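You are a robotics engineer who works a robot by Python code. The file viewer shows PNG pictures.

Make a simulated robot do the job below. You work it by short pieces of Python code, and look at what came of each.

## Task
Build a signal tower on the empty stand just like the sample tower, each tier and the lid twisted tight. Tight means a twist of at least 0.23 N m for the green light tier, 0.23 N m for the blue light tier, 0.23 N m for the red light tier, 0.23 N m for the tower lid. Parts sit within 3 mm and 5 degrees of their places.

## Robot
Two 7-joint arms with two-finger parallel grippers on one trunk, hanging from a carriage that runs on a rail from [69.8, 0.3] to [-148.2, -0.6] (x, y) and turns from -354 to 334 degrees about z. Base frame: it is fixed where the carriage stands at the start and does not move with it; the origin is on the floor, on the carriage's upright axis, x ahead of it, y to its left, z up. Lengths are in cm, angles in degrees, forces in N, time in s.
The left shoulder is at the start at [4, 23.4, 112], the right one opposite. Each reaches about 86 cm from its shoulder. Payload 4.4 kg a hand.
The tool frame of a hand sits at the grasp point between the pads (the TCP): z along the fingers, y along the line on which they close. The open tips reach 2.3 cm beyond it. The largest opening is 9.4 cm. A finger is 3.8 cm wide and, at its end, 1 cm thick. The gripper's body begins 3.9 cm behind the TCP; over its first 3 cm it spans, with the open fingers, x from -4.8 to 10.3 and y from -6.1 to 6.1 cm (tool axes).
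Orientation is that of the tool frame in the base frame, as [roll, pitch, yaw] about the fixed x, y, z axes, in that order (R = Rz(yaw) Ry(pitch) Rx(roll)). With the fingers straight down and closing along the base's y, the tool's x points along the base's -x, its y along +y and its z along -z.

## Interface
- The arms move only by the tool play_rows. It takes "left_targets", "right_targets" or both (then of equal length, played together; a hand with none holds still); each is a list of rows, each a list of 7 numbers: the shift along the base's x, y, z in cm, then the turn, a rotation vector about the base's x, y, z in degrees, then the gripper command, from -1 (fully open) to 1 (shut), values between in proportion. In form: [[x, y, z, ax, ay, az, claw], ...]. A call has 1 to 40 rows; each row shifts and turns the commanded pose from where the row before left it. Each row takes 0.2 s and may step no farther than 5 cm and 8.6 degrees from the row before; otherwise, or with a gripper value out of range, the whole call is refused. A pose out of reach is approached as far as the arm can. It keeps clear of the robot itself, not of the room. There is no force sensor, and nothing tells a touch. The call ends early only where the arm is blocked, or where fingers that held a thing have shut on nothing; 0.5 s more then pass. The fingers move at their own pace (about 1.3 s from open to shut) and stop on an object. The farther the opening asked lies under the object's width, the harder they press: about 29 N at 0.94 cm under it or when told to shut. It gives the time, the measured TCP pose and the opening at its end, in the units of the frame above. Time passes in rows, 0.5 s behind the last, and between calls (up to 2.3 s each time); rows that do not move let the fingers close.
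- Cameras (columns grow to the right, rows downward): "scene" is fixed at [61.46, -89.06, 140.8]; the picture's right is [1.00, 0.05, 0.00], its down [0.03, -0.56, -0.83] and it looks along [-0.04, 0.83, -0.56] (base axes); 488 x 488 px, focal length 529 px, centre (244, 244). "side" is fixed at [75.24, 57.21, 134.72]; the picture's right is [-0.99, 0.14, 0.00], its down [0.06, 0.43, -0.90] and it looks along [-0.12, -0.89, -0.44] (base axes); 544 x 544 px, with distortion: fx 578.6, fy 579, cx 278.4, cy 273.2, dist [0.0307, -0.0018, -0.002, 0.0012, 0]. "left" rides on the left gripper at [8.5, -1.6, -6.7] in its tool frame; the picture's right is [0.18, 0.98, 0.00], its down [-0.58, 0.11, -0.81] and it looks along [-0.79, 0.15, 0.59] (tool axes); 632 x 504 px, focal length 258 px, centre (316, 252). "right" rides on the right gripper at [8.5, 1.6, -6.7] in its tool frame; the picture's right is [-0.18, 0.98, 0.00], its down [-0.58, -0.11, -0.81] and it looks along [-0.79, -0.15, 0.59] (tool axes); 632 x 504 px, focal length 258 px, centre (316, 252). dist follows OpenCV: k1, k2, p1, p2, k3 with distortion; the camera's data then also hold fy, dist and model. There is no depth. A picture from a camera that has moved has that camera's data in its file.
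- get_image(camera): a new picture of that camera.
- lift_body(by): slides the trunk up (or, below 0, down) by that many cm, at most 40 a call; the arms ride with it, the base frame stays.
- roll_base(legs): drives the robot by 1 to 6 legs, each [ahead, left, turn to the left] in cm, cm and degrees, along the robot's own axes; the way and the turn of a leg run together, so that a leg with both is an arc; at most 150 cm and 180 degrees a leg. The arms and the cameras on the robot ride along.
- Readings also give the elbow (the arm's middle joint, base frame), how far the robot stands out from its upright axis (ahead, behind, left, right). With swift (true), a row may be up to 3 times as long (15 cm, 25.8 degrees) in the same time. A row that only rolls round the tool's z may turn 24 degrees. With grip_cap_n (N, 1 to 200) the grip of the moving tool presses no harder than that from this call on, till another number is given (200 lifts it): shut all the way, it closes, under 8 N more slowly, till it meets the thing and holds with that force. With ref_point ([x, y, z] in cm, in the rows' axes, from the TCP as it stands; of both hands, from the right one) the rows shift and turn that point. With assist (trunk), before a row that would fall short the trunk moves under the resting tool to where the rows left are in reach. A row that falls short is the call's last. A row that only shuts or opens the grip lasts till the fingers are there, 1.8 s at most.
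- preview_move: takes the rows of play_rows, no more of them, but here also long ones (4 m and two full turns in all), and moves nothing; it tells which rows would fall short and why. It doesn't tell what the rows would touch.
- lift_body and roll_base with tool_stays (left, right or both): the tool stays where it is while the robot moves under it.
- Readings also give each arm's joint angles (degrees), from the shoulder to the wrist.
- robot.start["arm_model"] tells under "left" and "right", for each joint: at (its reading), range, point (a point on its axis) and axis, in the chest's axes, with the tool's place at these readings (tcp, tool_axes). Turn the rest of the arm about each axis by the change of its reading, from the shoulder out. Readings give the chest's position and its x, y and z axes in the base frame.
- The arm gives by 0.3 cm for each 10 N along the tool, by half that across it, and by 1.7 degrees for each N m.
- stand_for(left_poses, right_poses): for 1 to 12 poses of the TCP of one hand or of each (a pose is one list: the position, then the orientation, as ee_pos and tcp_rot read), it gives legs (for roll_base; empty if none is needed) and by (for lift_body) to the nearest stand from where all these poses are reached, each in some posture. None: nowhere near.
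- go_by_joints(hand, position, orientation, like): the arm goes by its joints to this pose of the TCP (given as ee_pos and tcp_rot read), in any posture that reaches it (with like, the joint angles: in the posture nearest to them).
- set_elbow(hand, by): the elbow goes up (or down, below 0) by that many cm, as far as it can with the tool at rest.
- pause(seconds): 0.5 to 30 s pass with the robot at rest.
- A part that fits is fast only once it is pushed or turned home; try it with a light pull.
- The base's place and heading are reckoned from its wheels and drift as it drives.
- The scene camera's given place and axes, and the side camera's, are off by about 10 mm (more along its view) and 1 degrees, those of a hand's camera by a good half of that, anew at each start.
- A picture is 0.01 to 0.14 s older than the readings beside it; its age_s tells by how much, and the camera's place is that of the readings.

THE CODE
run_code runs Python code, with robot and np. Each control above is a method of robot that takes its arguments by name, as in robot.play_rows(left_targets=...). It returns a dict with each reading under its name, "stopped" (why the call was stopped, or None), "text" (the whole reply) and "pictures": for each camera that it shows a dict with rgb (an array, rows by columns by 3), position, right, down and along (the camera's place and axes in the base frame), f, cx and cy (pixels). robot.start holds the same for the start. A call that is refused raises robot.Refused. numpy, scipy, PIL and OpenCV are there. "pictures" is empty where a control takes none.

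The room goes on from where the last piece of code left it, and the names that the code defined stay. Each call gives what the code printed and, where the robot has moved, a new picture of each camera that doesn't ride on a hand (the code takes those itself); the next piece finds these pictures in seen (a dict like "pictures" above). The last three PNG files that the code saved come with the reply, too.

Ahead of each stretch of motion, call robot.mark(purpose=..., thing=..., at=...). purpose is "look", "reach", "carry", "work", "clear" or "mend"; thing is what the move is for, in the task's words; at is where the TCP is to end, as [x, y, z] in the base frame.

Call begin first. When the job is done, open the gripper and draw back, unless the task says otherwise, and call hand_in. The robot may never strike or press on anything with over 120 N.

Request:
begin()

```text
The code runs in /workdir/runs/start0.
t: 0.0
left_ee_pos: [47.26, 6.13, 119.85]
left_tcp_rot: [180.0, 0.0, 179.9]
left_grip_width: 9.4
left_joint angles: [103.6, 20.9, -68.1, 93.6, 105.9, -115.2, 78.8]
left_elbow: [38.58, 34.14, 121.51]
right_ee_pos: [47.73, -41.47, 116.81]
right_tcp_rot: [-179.9, 0.0, -180.0]
right_grip_width: 9.39
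right_joint angles: [108.9, 63.7, -80.6, 95.4, 101.7, -115.2, 35.0]
right_elbow: [22.15, -55.66, 118.71]
trunk travel left (down, up): [-25.7, 51.3]
robot x, y, heading: [0.06, -0.18, -0.1]
stands out: [53.3, 9.4, 41.7, 62.8]
chest position: [-0.13, -0.01, 111.9]
chest axes: [[1.0, 0.0, 0.0], [0.0, 1.0, 0.0], [0.0, 0.0, 1.0]]
at 0 s; pictures: scene, side
```

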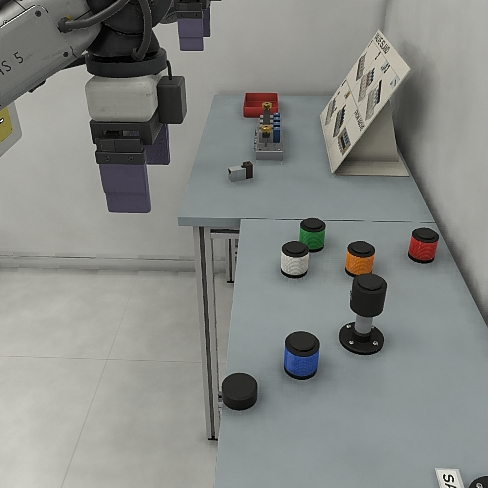

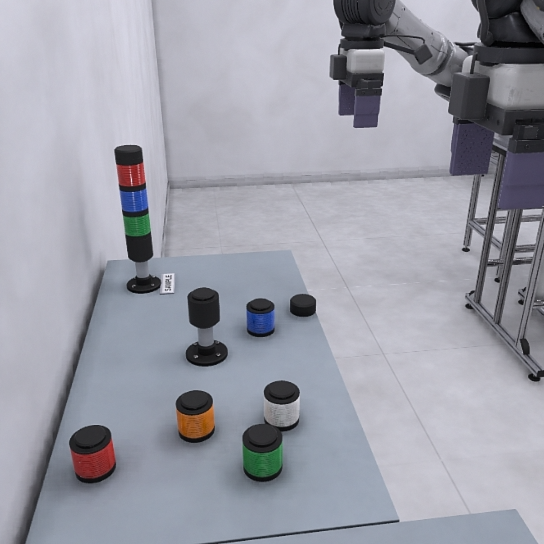

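```python
import json
from PIL import Image
print(robot.start.keys())
print(robot.start['text'])
print(robot.start['arm_model'])
P={}
for c in ['scene','side','left','right']:
    r=robot.get_image(camera=c)
    p=r['pictures'][c]; P[c]=p
    print(c,{k:v for k,v in p.items() if k!='rgb'})
def save(p,name,s=2,box=None):
    im=Image.fromarray(p['rgb'] if isinstance(p,dict) else p)
    if box: im=im.crop(box)
    im=im.resize((int(im.width*s),int(im.height*s)),Image.LANCZOS); im.save(name)
save(P['scene'],'scene0.png',2.5);save(P['side'],'side0.png',2.5)
save(np.hstack([P['left']['rgb'],P['right']['rgb']]),'hands0.png',1.5)
```

```text
dict_keys(['stopped', 'text', 't', 'left_ee_pos', 'left_tcp_rot', 'left_grip_width', 'left_joint angles', 'left_elbow', 'right_ee_pos', 'right_tcp_rot', 'right_grip_width', 'right_joint angles', 'right_elbow', 'trunk travel left (down, up)', 'robot x, y, heading', 'stands out', 'chest position', 'chest axes', 'pictures', 'arm_model'])
t: 0.0
left_ee_pos: [47.26, 6.13, 119.85]
left_tcp_rot: [180.0, 0.0, 179.9]
left_grip_width: 9.4
left_joint angles: [103.6, 20.9, -68.1, 93.6, 105.9, -115.2, 78.8]
left_elbow: [38.58, 34.14, 121.51]
right_ee_pos: [47.73, -41.47, 116.81]
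right_tcp_rot: [-179.9, 0.0, -180.0]
right_grip_width: 9.39
right_joint angles: [108.9, 63.7, -80.6, 95.4, 101.7, -115.2, 35.0]
right_elbow: [22.15, -55.66, 118.71]
trunk travel left (down, up): [-25.7, 51.3]
robot x, y, heading: [0.06, -0.18, -0.1]
stands out: [53.3, 9.4, 41.7, 62.8]
chest position: [-0.13, -0.01, 111.9]
chest axes: [[1.0, 0.0, 0.0], [0.0, 1.0, 0.0], [0.0, 0.0, 1.0]]
{'left': {'at': [103.61, 20.89, -68.14, 93.61, 105.86, -115.17, 78.77], 'range': [[-66.0, 170.0], [-23.0, 147.0], [-147.0, 147.0], [2.0, 144.0], [-164.0, 164.0], [-115.0, 115.0], [-172.0, 172.0]], 'point': [[4.0, 16.14, 0.0], [4.0, 23.44, 0.0], [14.2, 27.44, 2.47], [38.74, 34.08, 9.61], [43.45, 25.78, 14.81], [47.36, 6.13, 24.22], [47.36, 6.13, 18.72]], 'axis': [[0.0, -1.0, 0.0], [-0.2353, 0.0, 0.9719], [-0.908, -0.3566, -0.2199], [0.3475, -0.3479, -0.8708], [-0.1764, 0.8878, -0.4251], [-0.9808, -0.1948, 0.0002], [0.0002, -0.0001, 1.0]], 'slides': [False, False, False, False, False, False, False], 'tcp': [47.36, 6.13, 8.02], 'tool_axes': [[-1.0, 0.0, 0.0002], [0.0, 1.0, 0.0001], [-0.0002, 0.0001, -1.0]]}, 'right': {'at': [108.87, 63.7, -80.61, 95.43, 101.69, -115.17, 35.01], 'range': [[-66.0, 170.0], [-23.0, 147.0], [-147.0, 147.0], [2.0, 144.0], [-164.0, 164.0], [-115.0, 115.0], [-172.0, 172.0]], 'point': [[4.0, -16.14, 0.0], [4.0, -23.43, 0.0], [8.71, -33.51, 1.61], [22.16, -55.64, 6.75], [31.41, -52.88, 11.75], [47.81, -41.37, 21.15], [47.81, -41.38, 15.65]], 'axis': [[0.0, -1.0, 0.0], [0.3234, 0.0, -0.9463], [0.4193, -0.8965, 0.1433], [-0.4575, -0.0723, 0.8863], [0.7409, 0.5201, 0.4249], [0.5741, -0.8188, 0.0009], [0.0003, -0.001, -1.0]], 'slides': [False, False, False, False, False, False, False], 'tcp': [47.81, -41.39, 4.95], 'tool_axes': [[-1.0, -0.0005, -0.0003], [-0.0005, 1.0, -0.001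], [0.0003, -0.001, -1.0]]}}
scene {'position': array([ 61.46, -89.06, 140.8 ]), 'right': array([0.9989, 0.0466, 0.    ]), 'down': array([ 0.0259, -0.5552, -0.8313]), 'along': array([-0.0387,  0.8304, -0.5558]), 'f': 529.1, 'cx': 244.0, 'cy': 244.0, 'age_s': 0.106}
side {'position': array([ 75.24,  57.21, 134.72]), 'right': array([-0.9905,  0.1377,  0.    ]), 'down': array([ 0.0601,  0.4327, -0.8995]), 'along': array([-0.1238, -0.8909, -0.4369]), 'f': 578.6, 'cx': 278.4, 'cy': 273.2, 'fy': 579.0, 'dist': array([ 0.0307, -0.0018, -0.002 ,  0.0012,  0.    ]), 'model': 'radial', 'age_s': 0.086}
left {'position': array([ 38.95,   4.61, 126.61]), 'right': array([-1.841e-01,  9.829e-01,  7.000e-04]), 'down': array([0.5813, 0.1083, 0.8065]), 'along': array([ 0.7926,  0.1489, -0.5913]), 'f': 257.7, 'cx': 316.0, 'cy': 252.0, 'age_s': 0.099}
right {'position': array([ 39.43, -39.86, 123.57]), 'right': array([ 1.840e-01,  9.829e-01, -5.000e-04]), 'down': array([ 0.5809, -0.1083,  0.8067]), 'along': array([ 0.7929, -0.1487, -0.591 ]), 'f': 257.7, 'cx': 316.0, 'cy': 252.0, 'age_s': 0.091}
at 0 s; pictures: scene0.png, side0.png, hands0.png
```

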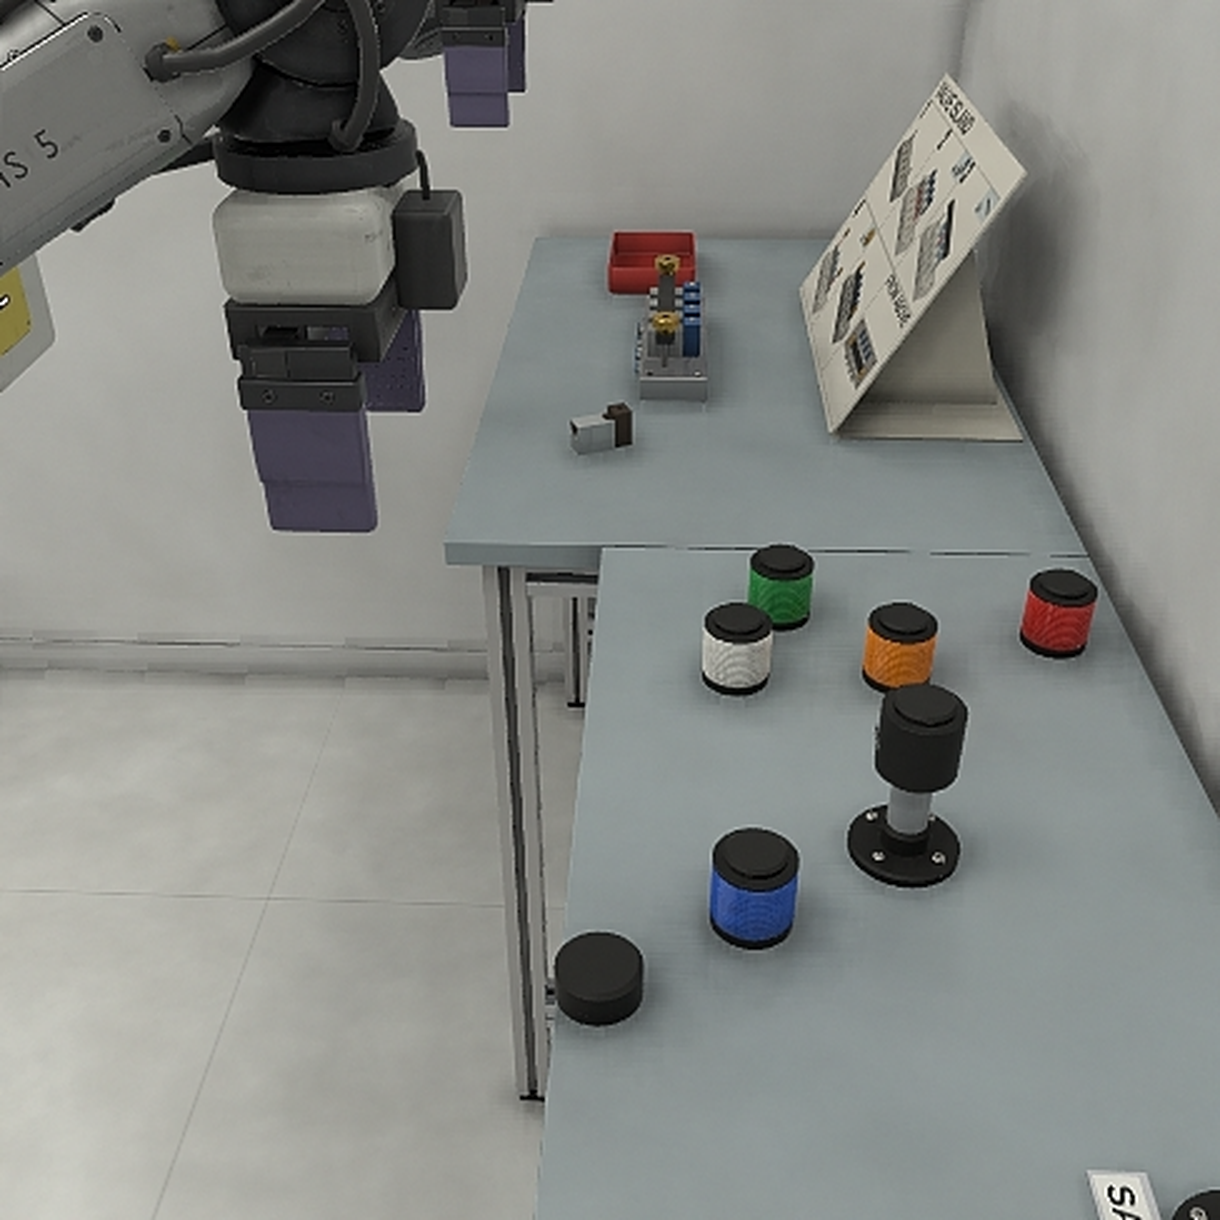

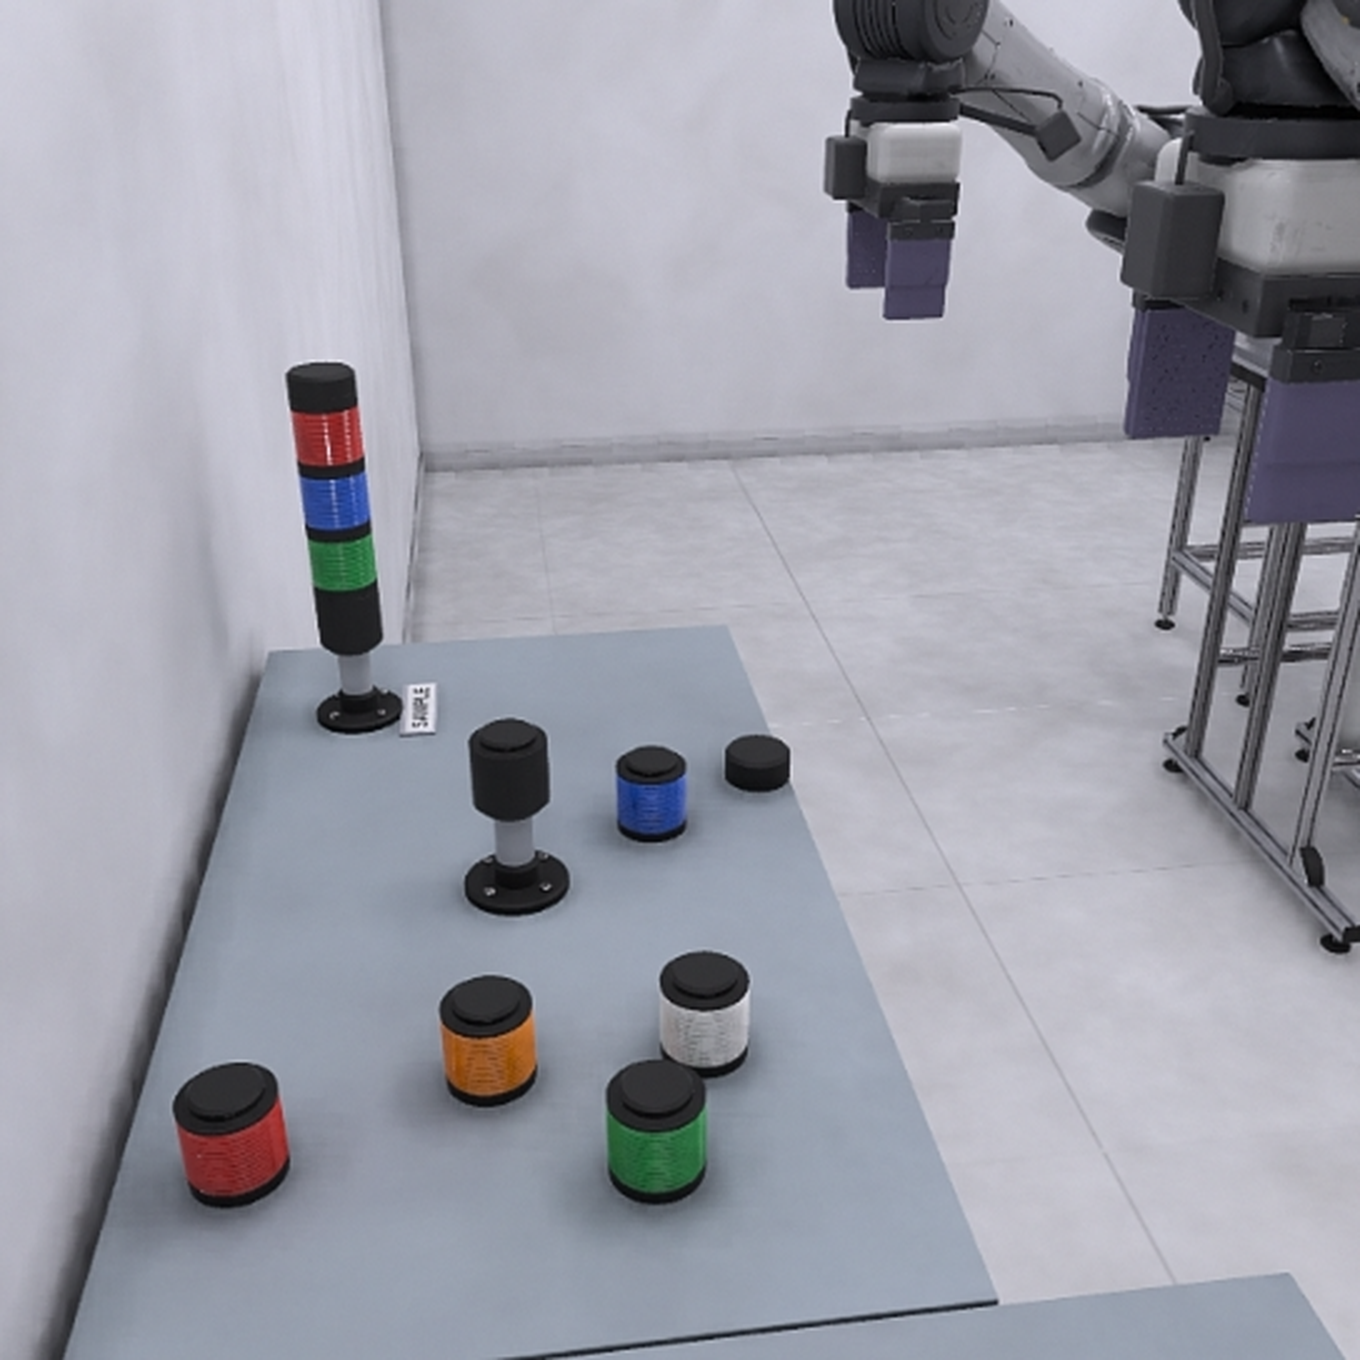

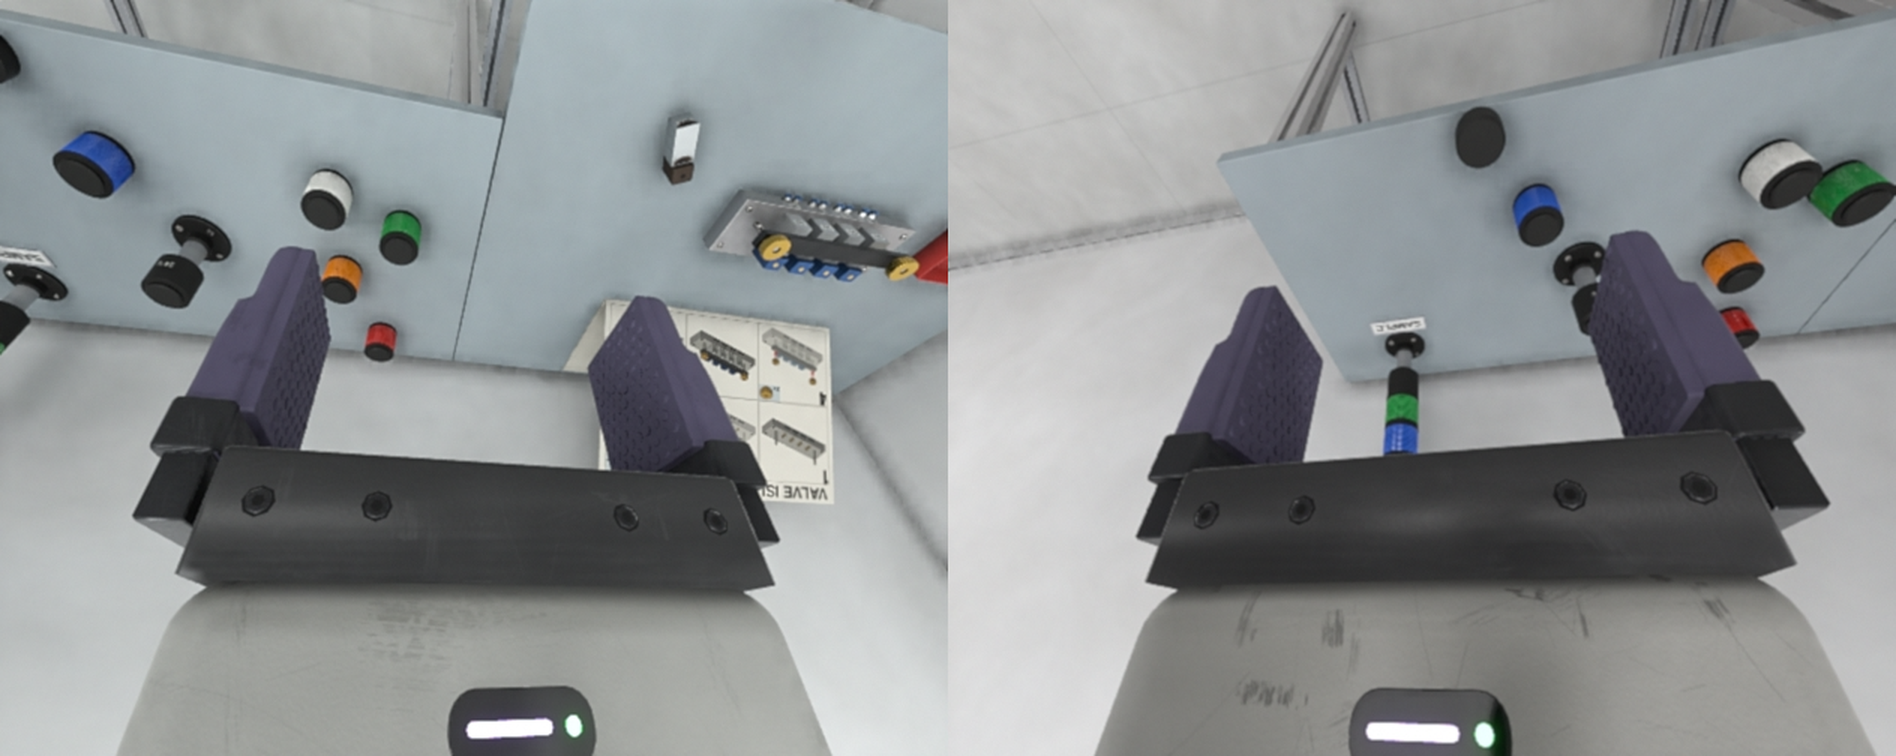

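```python
import cv2
from scipy.spatial.transform import Rotation as Rot
from scipy.optimize import least_squares
def camR(p): 
    R=np.array([p['right'],p['down'],p['along']],float)
    u,s,vt=np.linalg.svd(R); return u@vt
def proj(p,X):
    X=np.atleast_2d(X); c=(X-p['position'])@camR(p).T
    x=c[:,0]/c[:,2];y=c[:,1]/c[:,2]
    if 'dist' in p:
        k1,k2,p1,p2,k3=p['dist'];r2=x*x+y*y;rad=1+k1*r2+k2*r2**2+k3*r2**3
        x,y=x*rad+2*p1*x*y+p2*(r2+2*x*x),y*rad+p1*(r2+2*y*y)+2*p2*x*y
    return np.c_[p['f']*x+p['cx'],p.get('fy',p['f'])*y+p['cy']]
def ray(p,uv):
    x=(uv[0]-p['cx'])/p['f'];y=(uv[1]-p['cy'])/p.get('fy',p['f'])
    if 'dist' in p:
        x,y=cv2.undistortPoints(np.array([[[x,y]]]),np.eye(3),np.array(p['dist']))[0,0]
    d=camR(p).T@np.array([x,y,1]);return d/np.linalg.norm(d)
def tri(obs):
    A=np.zeros((3,3));b=np.zeros(3)
    for p,uv in obs:
        d=ray(p,uv);M=np.eye(3)-np.outer(d,d);A+=M;b+=M@p['position']
    X=np.linalg.solve(A,b)
    return X,[np.round(proj(p,X)[0]-uv,1) for p,uv in obs]
S=lambda u,v:(P['scene'],np.array([u,v])/2.5)
D=lambda u,v:(P['side'],np.array([u,v])/2.5)
L=lambda u,v:(P['left'],np.array([u,v])/1.5)
Rr=lambda u,v:(P['right'],np.array([u-948,v])/1.5)
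for n,o in dict(green=[S(782,557),D(656,1085),L(399,249),Rr(1868,204)],
 white=[S(738,617),D(705,973),L(322,209),Rr(1792,185)],
 orange=[S(902,616),D(486,998),L(340,290),Rr(1741,279)],
 red=[S(1064,583),D(225,1089),L(380,351)],
 blue=[S(755,851),D(651,760),L(81,175),Rr(1541,229)],
 lid=[S(599,962),D(757,751),Rr(1480,143)],
 stand=[S(924,704),D(509,734),L(165,291)],
 ).items():
    print(n,*tri(o)); print('   ',tri(o[:2])[0])
save(P['scene'],'a.png',5,(200,200,460,420));save(P['side'],'b.png',5,(50,270,330,500));save(P['side'],'c.png',8,(100,135,190,305))
```

```text
green [69.80529384  1.34399979 85.36695256] [array([-5.9,  1.7]), array([-2.5, -0.8]), array([2.5, 2.4]), array([-4.2,  3.9])]
    [70.25977886  1.71912373 85.60851378]
white [66.07483055 -7.3842989  85.33799527] [array([-6. ,  1.9]), array([-2.2, -1.2]), array([3.1, 2.8]), array([-2.5,  3.6])]
    [66.52145108 -6.85406012 85.53094971]
orange [78.21599572 -6.72385576 85.25245839] [array([-6.4,  2.4]), array([-3., -0.]), array([1.3, 2.4]), array([-1.5,  2.4])]
    [78.58751784 -6.4864562  85.58473213]
red [91.33253608 -1.67560409 85.06736433] [array([-6.4,  3.5]), array([-5. , -0.3]), array([-0. ,  3.2])]
    [91.55282905 -1.52383057 85.49611064]
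blue [ 66.42817313 -31.73958556  85.4057953 ] [array([-6.4,  0.7]), array([-2. , -0.5]), array([3.8, 1.2]), array([-1.2,  3. ])]
    [ 66.73989235 -31.51747967  85.44261821]
lid [ 57.75537966 -37.43105249  82.07035404] [array([-4.7, -0.5]), array([-1.7,  1.1]), array([-0.2,  2.8])]
    [ 57.92766086 -37.49294963  82.20581831]
stand [ 76.38134102 -25.47267434  91.53263436] [array([-6.9,  2.5]), array([-3.6, -0.8]), array([1.3, 3.1])]
    [ 76.609587   -25.16226831  91.71353371]
at 0 s; pictures: a.png, b.png, c.png
```

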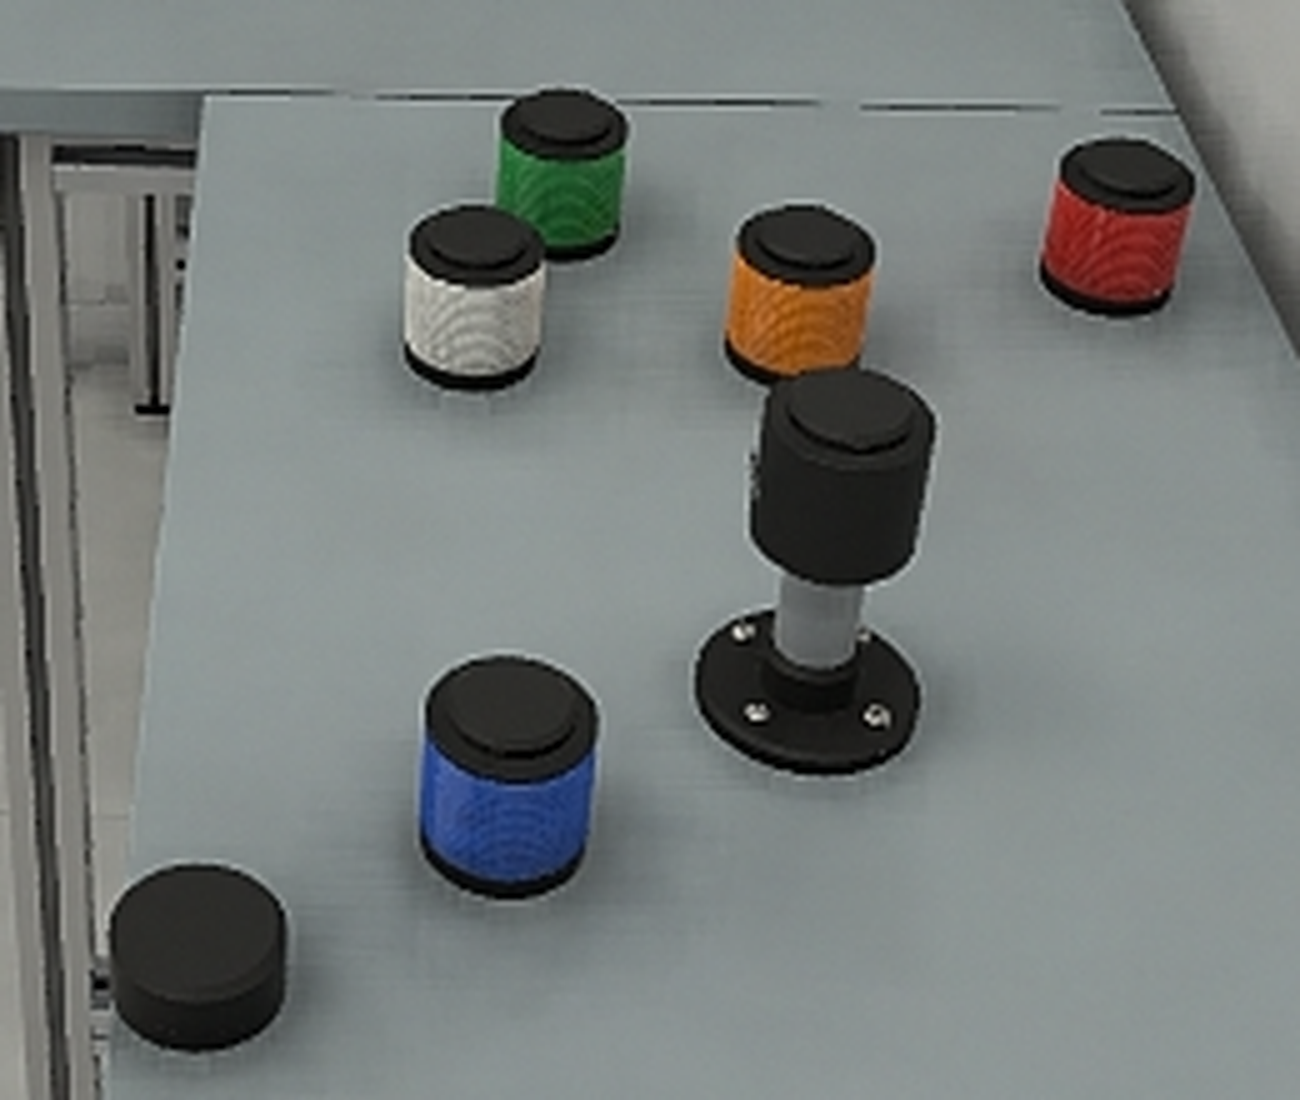

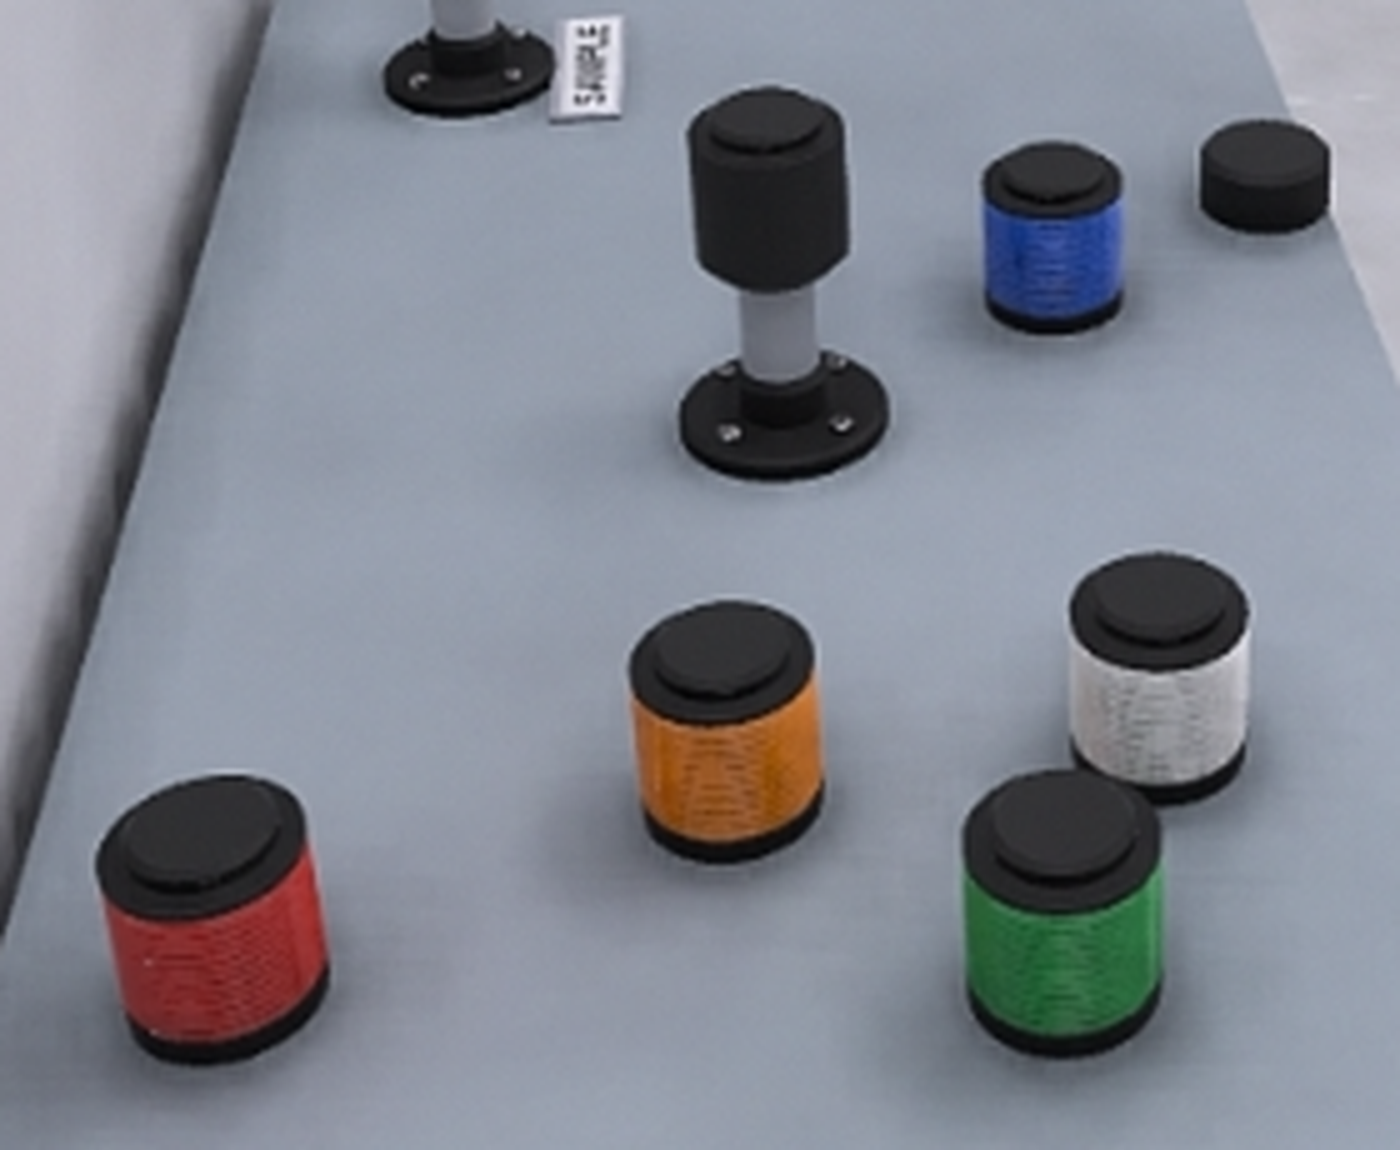

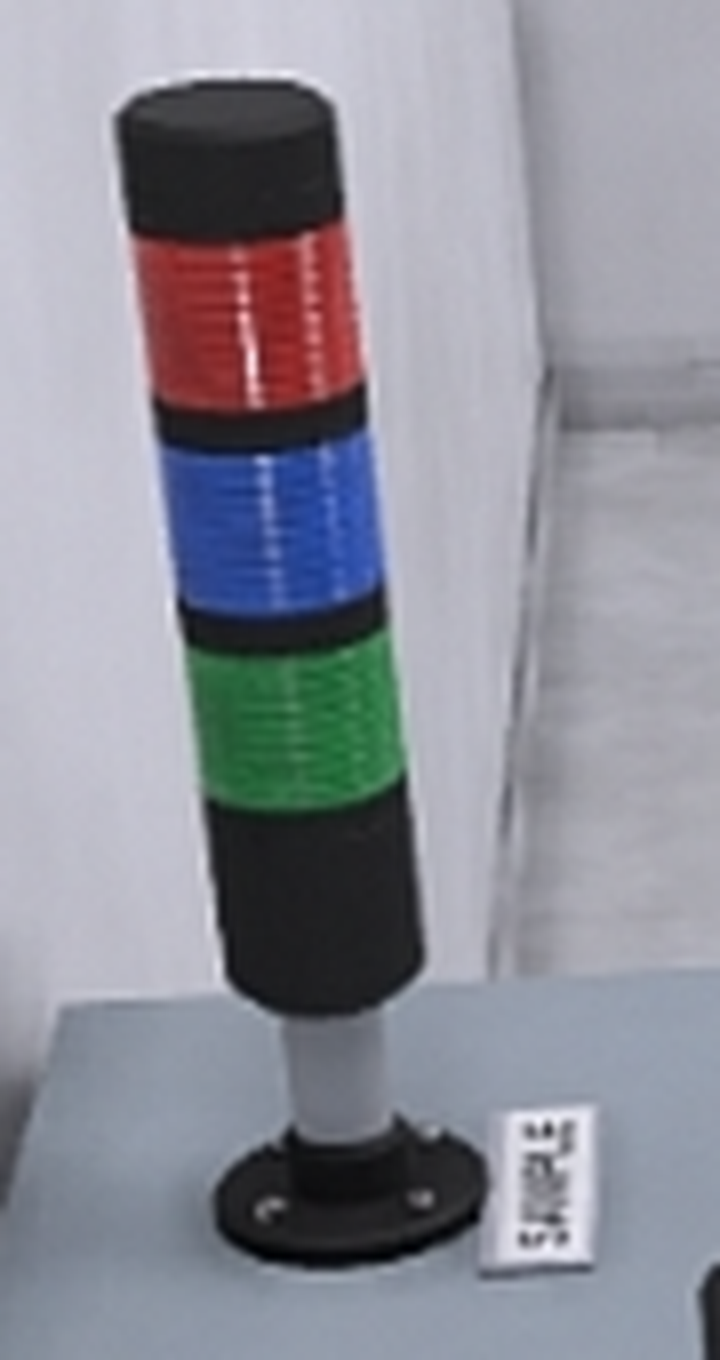

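```python
from scipy.ndimage import map_coordinates
from scipy.spatial import ConvexHull
from PIL import ImageDraw
def adj(p,d):
    # d: 3 trans (cam axes, cm), 3 rot (cam axes, deg)
    R=camR(p);q=dict(p)
    q['position']=p['position']+R.T@d[:3]
    R2=Rot.from_rotvec(np.radians(d[3:6])).as_matrix().T@R
    q['right'],q['down'],q['along']=R2
    return q
obs0=dict(green=[S(782,557),D(656,1085),L(399,249),Rr(1868,204)],
 white=[S(738,617),D(705,973),L(322,209),Rr(1792,185)],
 orange=[S(902,616),D(486,998),L(340,290),Rr(1741,279)],
 red=[S(1064,583),D(225,1089),L(380,351)],
 blue=[S(755,851),D(651,760),L(81,175),Rr(1541,229)],
 lid=[S(599,962),D(757,751),Rr(1480,143)],
 stand=[S(924,704),D(509,734),L(165,291)],
 c1=[S(602,548),D(997,1302),L(503,120)],
 c2=[D(727,625),Rr(1219,162)],
 c3=[D(269,651),Rr(1347,382)],
 c4=[S(1086,556),L(454,360)],
 valve=[S(620,408),L(680,175)])
cn=['scene','side','left','right']
def nm(p): return [c for c in cn if P[c] is p][0]
names=list(obs0)
sig={'scene':np.array([.7,.7,1.2,.8,.8,.8]),'side':np.array([.7,.7,1.2,.8,.8,.8]),'left':np.array([.4,.4,.6,.45,.45,.45]),'right':np.array([.4,.4,.6,.45,.45,.45])}
def f(x):
    C={c:adj(P[c],x[6*i:6*i+6]) for i,c in enumerate(cn)}
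    X=x[24:].reshape(-1,3);r=[x[6*i:6*i+6]/sig[c] for i,c in enumerate(cn)]
    for n,Xi in zip(names,X):
        for p,uv in obs0[n]: r.append((proj(C[nm(p)],Xi)[0]-uv)/.6)
    r.append((X[:5,2]-X[:5,2].mean())/.02);r.append((X[7:11,2]-X[7:11,2].mean())/.03)
    return np.concatenate(r)
x0=np.r_[np.zeros(24),np.concatenate([tri(obs0[n])[0] for n in names])]
s=least_squares(f,x0,loss='soft_l1');np.set_printoptions(precision=2,suppress=True,linewidth=150)
print(s.cost);print(s.x[:24].reshape(4,6))
X0=dict(zip(names,s.x[24:].reshape(-1,3)));CD0=dict(zip(cn,s.x[:24].reshape(4,6)))
for n in names:print(n,X0[n])
def onz(p,uv,z):
    d=ray(p,uv);return p['position']+d*(z-p['position'][2])/d[2]
sd=adj(P['side'],CD0['side'])
print('wall foot',onz(sd,np.array([425,470])/2.5,0),onz(sd,np.array([411,640])/2.5,0))
print('sample',onz(sd,np.array([360,712])/2.5,80))
```

```text
16.478391097542872
[[-0.4   1.61  2.19  0.62 -0.36 -0.22]
 [-0.14 -0.14  0.5  -0.21 -0.06 -0.2 ]
 [ 0.27  0.09 -0.26 -0.21  0.23  0.33]
 [-0.09  0.18  0.21 -0.05 -0.08 -0.15]]
green [69.6   1.39 85.14]
white [65.92 -7.41 85.13]
orange [77.94 -6.69 85.13]
red [90.7  -1.3  85.13]
blue [ 66.31 -31.79  85.13]
lid [ 57.67 -37.64  81.95]
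stand [ 76.02 -25.29  91.19]
c1 [55.08 11.5  79.7 ]
c2 [ 55.44 -65.7   79.71]
c3 [ 97.26 -65.79  79.7 ]
c4 [96.8  12.15 79.7 ]
valve [55.49 31.49 83.75]
wall foot [  99.03 -369.96    0.  ] [  98.35 -245.36    0.  ]
sample [ 88.24 -51.91  80.  ]
at 0 s; pictures: none, as the robot has not moved
```

```python
# parameters are kept in a dict of arrays
G=dict(R=np.array([2.5]),H=np.array([5.0]),rs=np.array([1.75]),hs=np.array([.45]),hb=np.array([.8]),ht=np.array([.1]),HL=np.array([2.25]),RL=np.array([2.5]),zt=np.array([79.7]),
       zs=np.array([90.75]),HS=np.array([4.8]),RF=np.array([3.6]),HF=np.array([.5]))
for n in ['green','white','orange','red','blue','lid','stand']: G[n]=X0[n][:2].copy()
G['sample']=np.array([88.24,-51.9])
for c in cn: G['cam_'+c]=CD0[c].copy()
def parts(G,n,base=None):
    g=lambda k:G[k][0]
    if base is None: base=np.r_[G[n],g('zt')]
    x,y,z=base
    if n=='lid': return [dict(c=(x,y),r=g('RL'),z0=z,z1=z+g('HL'),rings=[])]
    if n=='stand': return [dict(c=(x,y),r=g('R'),z0=g('zs')-g('HS'),z1=g('zs'),rings=[]),dict(c=(x,y),r=g('rs'),z0=g('zs'),z1=g('zs')+g('hs'),rings=[]),
          dict(c=(x,y),r=g('RF'),z0=z,z1=z+g('HF'),rings=[]),dict(c=(x,y),r=1.3,z0=z+g('HF'),z1=g('zs')-g('HS'),rings=[],skip=True)]
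    if n=='sample':
        return [dict(c=(x,y),r=g('R'),z0=g('zs')-g('HS'),z1=g('zs')+3*g('pitch')+g('lidtop'),rings=[g('zs')+k*g('pitch')+g('hb')+g('pitch')-g('H') for k in range(3)]+[g('zs')+(k+1)*g('pitch')-g('ht') for k in range(3)]),
          dict(c=(x,y),r=g('RF'),z0=z,z1=z+g('HF'),rings=[]),dict(c=(x,y),r=1.3,z0=z+g('HF'),z1=g('zs')-g('HS'),rings=[],skip=True)]
    return [dict(c=(x,y),r=g('R'),z0=z,z1=z+g('H'),rings=[z+g('hb'),z+g('H')-g('ht')]),dict(c=(x,y),r=g('rs'),z0=z+g('H'),z1=z+g('H')+g('hs'),rings=[])]
G['pitch']=np.array([5.0]);G['lidtop']=np.array([2.25])
def ppt(pt,th,t):
    # t in 0..1 along height, t>=2: ring index t-2
    th=np.asarray(th,float);t=np.asarray(t,float)
    z=pt['z0']+t*(pt['z1']-pt['z0'])
    if pt['rings']:
        z=np.where(t>=2,np.array(pt['rings'])[np.clip(t-2,0,len(pt['rings'])-1).astype(int)],z)
    X=np.c_[pt['c'][0]+pt['r']*np.cos(th),pt['c'][1]+pt['r']*np.sin(th),z*np.ones_like(th)]
    if 'T' in pt: X=X@pt['T'][0].T+pt['T'][1]
    return X
def hull(cam,pt):
    th=np.linspace(0,2*np.pi,90)
    X=np.r_[ppt(pt,th,0*th),ppt(pt,th,0*th+1)]
    if (((X-cam['position'])@cam['along'])<0.5).any(): return None
    return cv2.convexHull(proj(cam,X).astype(np.float32))
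OFF=0.5 # pixel centre offset: array index = uv-OFF
def samples(cam,pt,step=1.5):
    cp=cam['position']
    if 'T' in pt: cp=pt['T'][0].T@(cp-pt['T'][1])
    v=cp[:2]-np.array(pt['c']);d=np.linalg.norm(v);a=np.arctan2(v[1],v[0]);b=np.arccos(min(.999,pt['r']/d))
    dist=np.linalg.norm(cp-np.r_[pt['c'],pt['z1']]);pxcm=cam['f']/dist
    n=int(min(60,max(8,np.pi*pt['r']*pxcm/step)));out=[]
    near=np.linspace(a-b,a+b,n+2)[1:-1];far=np.linspace(a+b,a-b+2*np.pi,n+2)[1:-1]
    out+=[(t,0,0) for t in (near if cp[2]>pt['z0'] else far)]+[(t,1,0) for t in (far if cp[2]>pt['z1'] else near)]
    m=int(min(30,(pt['z1']-pt['z0'])*pxcm*d/dist/step))
    for t in np.linspace(0,1,m+2)[1:-1]: out+=[(a-b,t,1),(a+b,t,1)]
    for k in range(len(pt['rings'])): out+=[(t,2+k,0) for t in np.linspace(a-b*.75,a+b*.75,int(n*.7))]
    return np.array(out)
def edges(G,V,rng=3.0,thr=12):
    cam=vcam(G,V);img=V['p']['rgb'].astype(float);Hh,W=img.shape[:2]
    pts=V['scene'](G);hs=[hull(cam,pt) for pt in pts];E=[]
    for i,pt in enumerate(pts):
        if pt.get('skip') or hs[i] is None: continue
        s=samples(cam,pt);uv=proj(cam,ppt(pt,s[:,0],s[:,1]))
        uv2=proj(cam,ppt(pt,s[:,0]+1e-3*(s[:,2]==0),s[:,1]+1e-3*(s[:,2]==1)))
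        tg=uv2-uv;tg/=np.linalg.norm(tg,axis=1)[:,None];nn=np.c_[-tg[:,1],tg[:,0]]
        cen=hs[i][:,0].mean(0);nn*=np.sign(((uv-cen)*nn).sum(1))[:,None]
        keep=[];e=[]
        for k in range(len(s)):
            u,v=uv[k]
            if not(5<u<W-5 and 5<v<Hh-5): continue
            if V.get('mask') is not None and V['mask'][int(v),int(u)]: continue
            bad=False
            for j,h in enumerate(hs):
                if j==i or h is None: continue
                same=pts[j].get('o')==pt.get('o')
                if same and s[k,1]>=2: continue
                dd=cv2.pointPolygonTest(h,(float(u),float(v)),True)
                if dd>(-0.0 if same and not pts[j].get('skip') else -3): bad=True;break
            if bad: continue
            rr=min(rng,1.5) if s[k,1]>=2 and V['cam'] in('scene','side') else rng
            ts=np.arange(-rr-.75,rr+.76,.25);q=uv[k]+ts[:,None]*nn[k]-OFF
            pr=np.stack([map_coordinates(img[:,:,c],[q[:,1],q[:,0]],order=1) for c in range(3)],1)
            df=pr[4:]-pr[:-4];gr=np.linalg.norm(df,axis=1);tt=ts[2:-2]
            if s[k,1] in(0,1): gr=gr*(df.sum(1)>0)
            m=np.argmax(gr)
            if gr[m]<thr or m==0 or m==len(gr)-1: continue
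            lo=m
            while lo>0 and gr[lo-1]>.6*gr[m]: lo-=1
            hi=m
            while hi<len(gr)-1 and gr[hi+1]>.6*gr[m]: hi+=1
            w=gr[lo:hi+1]-.6*gr[m];t0=(w*tt[lo:hi+1]).sum()/w.sum()
            keep.append(k);e.append(uv[k]+t0*nn[k])
        if keep: E.append((i,s[keep],nn[keep],np.array(e)))
    V['E']=E
def vcam(G,V):
    c=adj(V['p'],G['cam_'+V['cam']])
    if 'shift' in V:
        for k in V['shift']:
            d=G[k];Rm=Rot.from_rotvec(np.radians(d[3:6])).as_matrix();o=V.get('pivot',np.array([72.,-20,95]))
            c=dict(c);c['position']=Rm@(c['position']-o)+o+d[:3]
            for a in('right','down','along'): c[a]=Rm@c[a]
    return c
def vres(G,V):
    cam=vcam(G,V);pts=V['scene'](G);r=[]
    X=np.concatenate([ppt(pts[i],s[:,0],s[:,1]) for i,s,nn,e in V['E']]);uv=proj(cam,X)
    s=np.concatenate([x[1] for x in V['E']]);nn=np.concatenate([x[2] for x in V['E']]);e=np.concatenate([x[3] for x in V['E']])
    return ((uv-e)*nn).sum(1)+G['bias_'+V['cam']][0]*(s[:,1]<2)
for c in cn: G['bias_'+c]=np.array([0.])
PRI={'cam_'+c:(np.zeros(6),sig[c]) for c in cn}
for c in cn: PRI['bias_'+c]=(np.zeros(1),np.array([.2]))
def fit(G,Vs,keys,rngs=(3,2,1.5),extra=None,sp=.6,redo=None):
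    G={k:v.copy() for k,v in G.items()};sz=np.cumsum([0]+[len(G[k]) for k in keys])
    def un(x):
        g=dict(G)
        for i,k in enumerate(keys): g[k]=x[sz[i]:sz[i+1]]
        return g
    def f(x):
        g=un(x);r=[vres(g,V) for V in Vs];r=np.concatenate(r);r=np.sign(r)*np.sqrt(np.log1p((r/.5)**2))*.5/sp
        r=[r]+[(g[k]-PRI[k][0])/PRI[k][1] for k in keys if k in PRI]
        if extra: r.append(extra(g))
        return np.concatenate(r)
    for rg in rngs:
        for V in (Vs if redo is None else redo): edges(G,V,rg)
        s=least_squares(f,np.concatenate([G[k] for k in keys]),max_nfev=15,x_scale='jac');G=un(s.x)
    sd=np.sqrt(np.diag(np.linalg.pinv(s.jac.T@s.jac)))
    for i,k in enumerate(keys): print(k,G[k],'+-',sd[sz[i]:sz[i+1]])
    print('rms',[(V['cam'],len(vres(G,V)),round(float(np.median(np.abs(vres(G,V))))*1.48,2)) for V in Vs])
    return G
def show(G,V,name,s=4,box=None,pts_on=True):
    cam=vcam(G,V);im=Image.fromarray(V['p']['rgb']);box=box or (0,0,im.width,im.height)
    im=im.crop(box);im=im.resize((int(im.width*s),int(im.height*s)),Image.BICUBIC);d=ImageDraw.Draw(im)
    for pt in V['scene'](G):
        if pt.get('skip') or hull(cam,pt) is None: continue
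        sm=samples(cam,pt)
        for u,v in (proj(cam,ppt(pt,sm[:,0],sm[:,1]))-box[:2])*s: d.ellipse([u-1,v-1,u+1,v+1],fill='yellow')
    if pts_on:
      for i,_,_,e in V.get('E',[]):
        for u,v in (e-box[:2])*s: d.ellipse([u-1,v-1,u+1,v+1],fill='magenta')
    im.save(name)
def mkscene(ns,more=None,skip=()):
    def sc(G):
        o=[]
        for n in ns:
            for pt in parts(G,n):
                pt['o']=n
                if n in skip: pt['skip']=True
                o.append(pt)
        if more: o+=more(G)
        return o
    return sc
def polymask(polys,shape=(504,632)):
    m=np.zeros(shape,np.uint8)
    for q in polys: cv2.fillPoly(m,[np.array(q,np.int32)],1)
    return cv2.dilate(m,np.ones((9,9),np.uint8))>0
mL=polymask([np.array([(277,246),(316,248),(332,340),(300,450),(615,470),(586,368),(636,295),(662,297),(770,480),(830,756),(110,756),(150,440),(240,298)])/1.5])
mR=polymask([(np.array([(1250,288),(1276,285),(1322,360),(1303,462),(1625,437),(1588,323),(1608,234),(1648,231),(1700,285),(1830,500),(1850,756),(1100,756),(1150,470),(1215,345)])-[948,0])/1.5])
ALL=['green','white','orange','red','blue','lid','stand']
Vs=[dict(cam='scene',p=P['scene'],scene=mkscene(ALL)),dict(cam='side',p=P['side'],scene=mkscene(ALL)),
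    dict(cam='left',p=P['left'],scene=mkscene(ALL),mask=mL),dict(cam='right',p=P['right'],scene=mkscene(ALL),mask=mR)]
import time;t0=time.time()
keys=ALL+['R','H','rs','hs','hb','ht','HL','RL','zt','zs','HS','RF','HF']+['cam_'+c for c in cn]+['bias_'+c for c in cn]
PRI['rs']=(np.array([1.75]),np.array([.05]));PRI['hs']=(np.array([.45]),np.array([.1]))
G1=fit(G,Vs,keys,rngs=(3,2,1.5,1.5));print(time.time()-t0)
show(G1,Vs[0],'a.png',5,(200,200,460,420));show(G1,Vs[1],'b.png',5,(50,270,330,500));show(G1,Vs[3],'c.png',4,(330,50,632,250))
```

```text
green [69.75  1.35] +- [0.35 0.32]
white [66.09 -7.32] +- [0.33 0.29]
orange [78.1  -6.76] +- [0.38 0.31]
red [90.89 -1.41] +- [0.45 0.35]
blue [ 66.39 -31.73] +- [0.34 0.3 ]
lid [ 57.66 -37.64] +- [0.32 0.31]
stand [ 76.19 -25.26] +- [0.37 0.3 ]
R [2.47] +- [0.02]
H [4.91] +- [0.04]
rs [1.76] +- [0.05]
hs [0.55] +- [0.04]
hb [0.77] +- [0.02]
ht [0.23] +- [0.02]
HL [2.11] +- [0.04]
RL [2.47] +- [0.02]
zt [80.07] +- [0.42]
zs [91.2] +- [0.37]
HS [4.33] +- [0.05]
RF [3.48] +- [0.03]
HF [0.56] +- [0.03]
cam_scene [-0.31  1.    2.09  0.44 -0.38 -0.02] +- [0.42 0.34 0.59 0.07 0.18 0.13]
cam_side [-0.11 -0.56  0.16 -0.28 -0.11  0.02] +- [0.44 0.34 0.64 0.05 0.2  0.11]
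cam_left [ 0.3   0.04 -0.19 -0.22  0.12  0.52] +- [0.32 0.27 0.34 0.09 0.2  0.14]
cam_right [-0.16  0.26  0.17 -0.08  0.03 -0.33] +- [0.32 0.27 0.34 0.1  0.19 0.14]
bias_scene [-0.03] +- [0.06]
bias_side [0.04] +- [0.07]
bias_left [-0.24] +- [0.06]
bias_right [-0.27] +- [0.07]
rms [('scene', 754, 0.18), ('side', 932, 0.16), ('left', 524, 0.16), ('right', 479, 0.18)]
4.034718751907349
at 0 s; pictures: a.png, b.png, c.png
```

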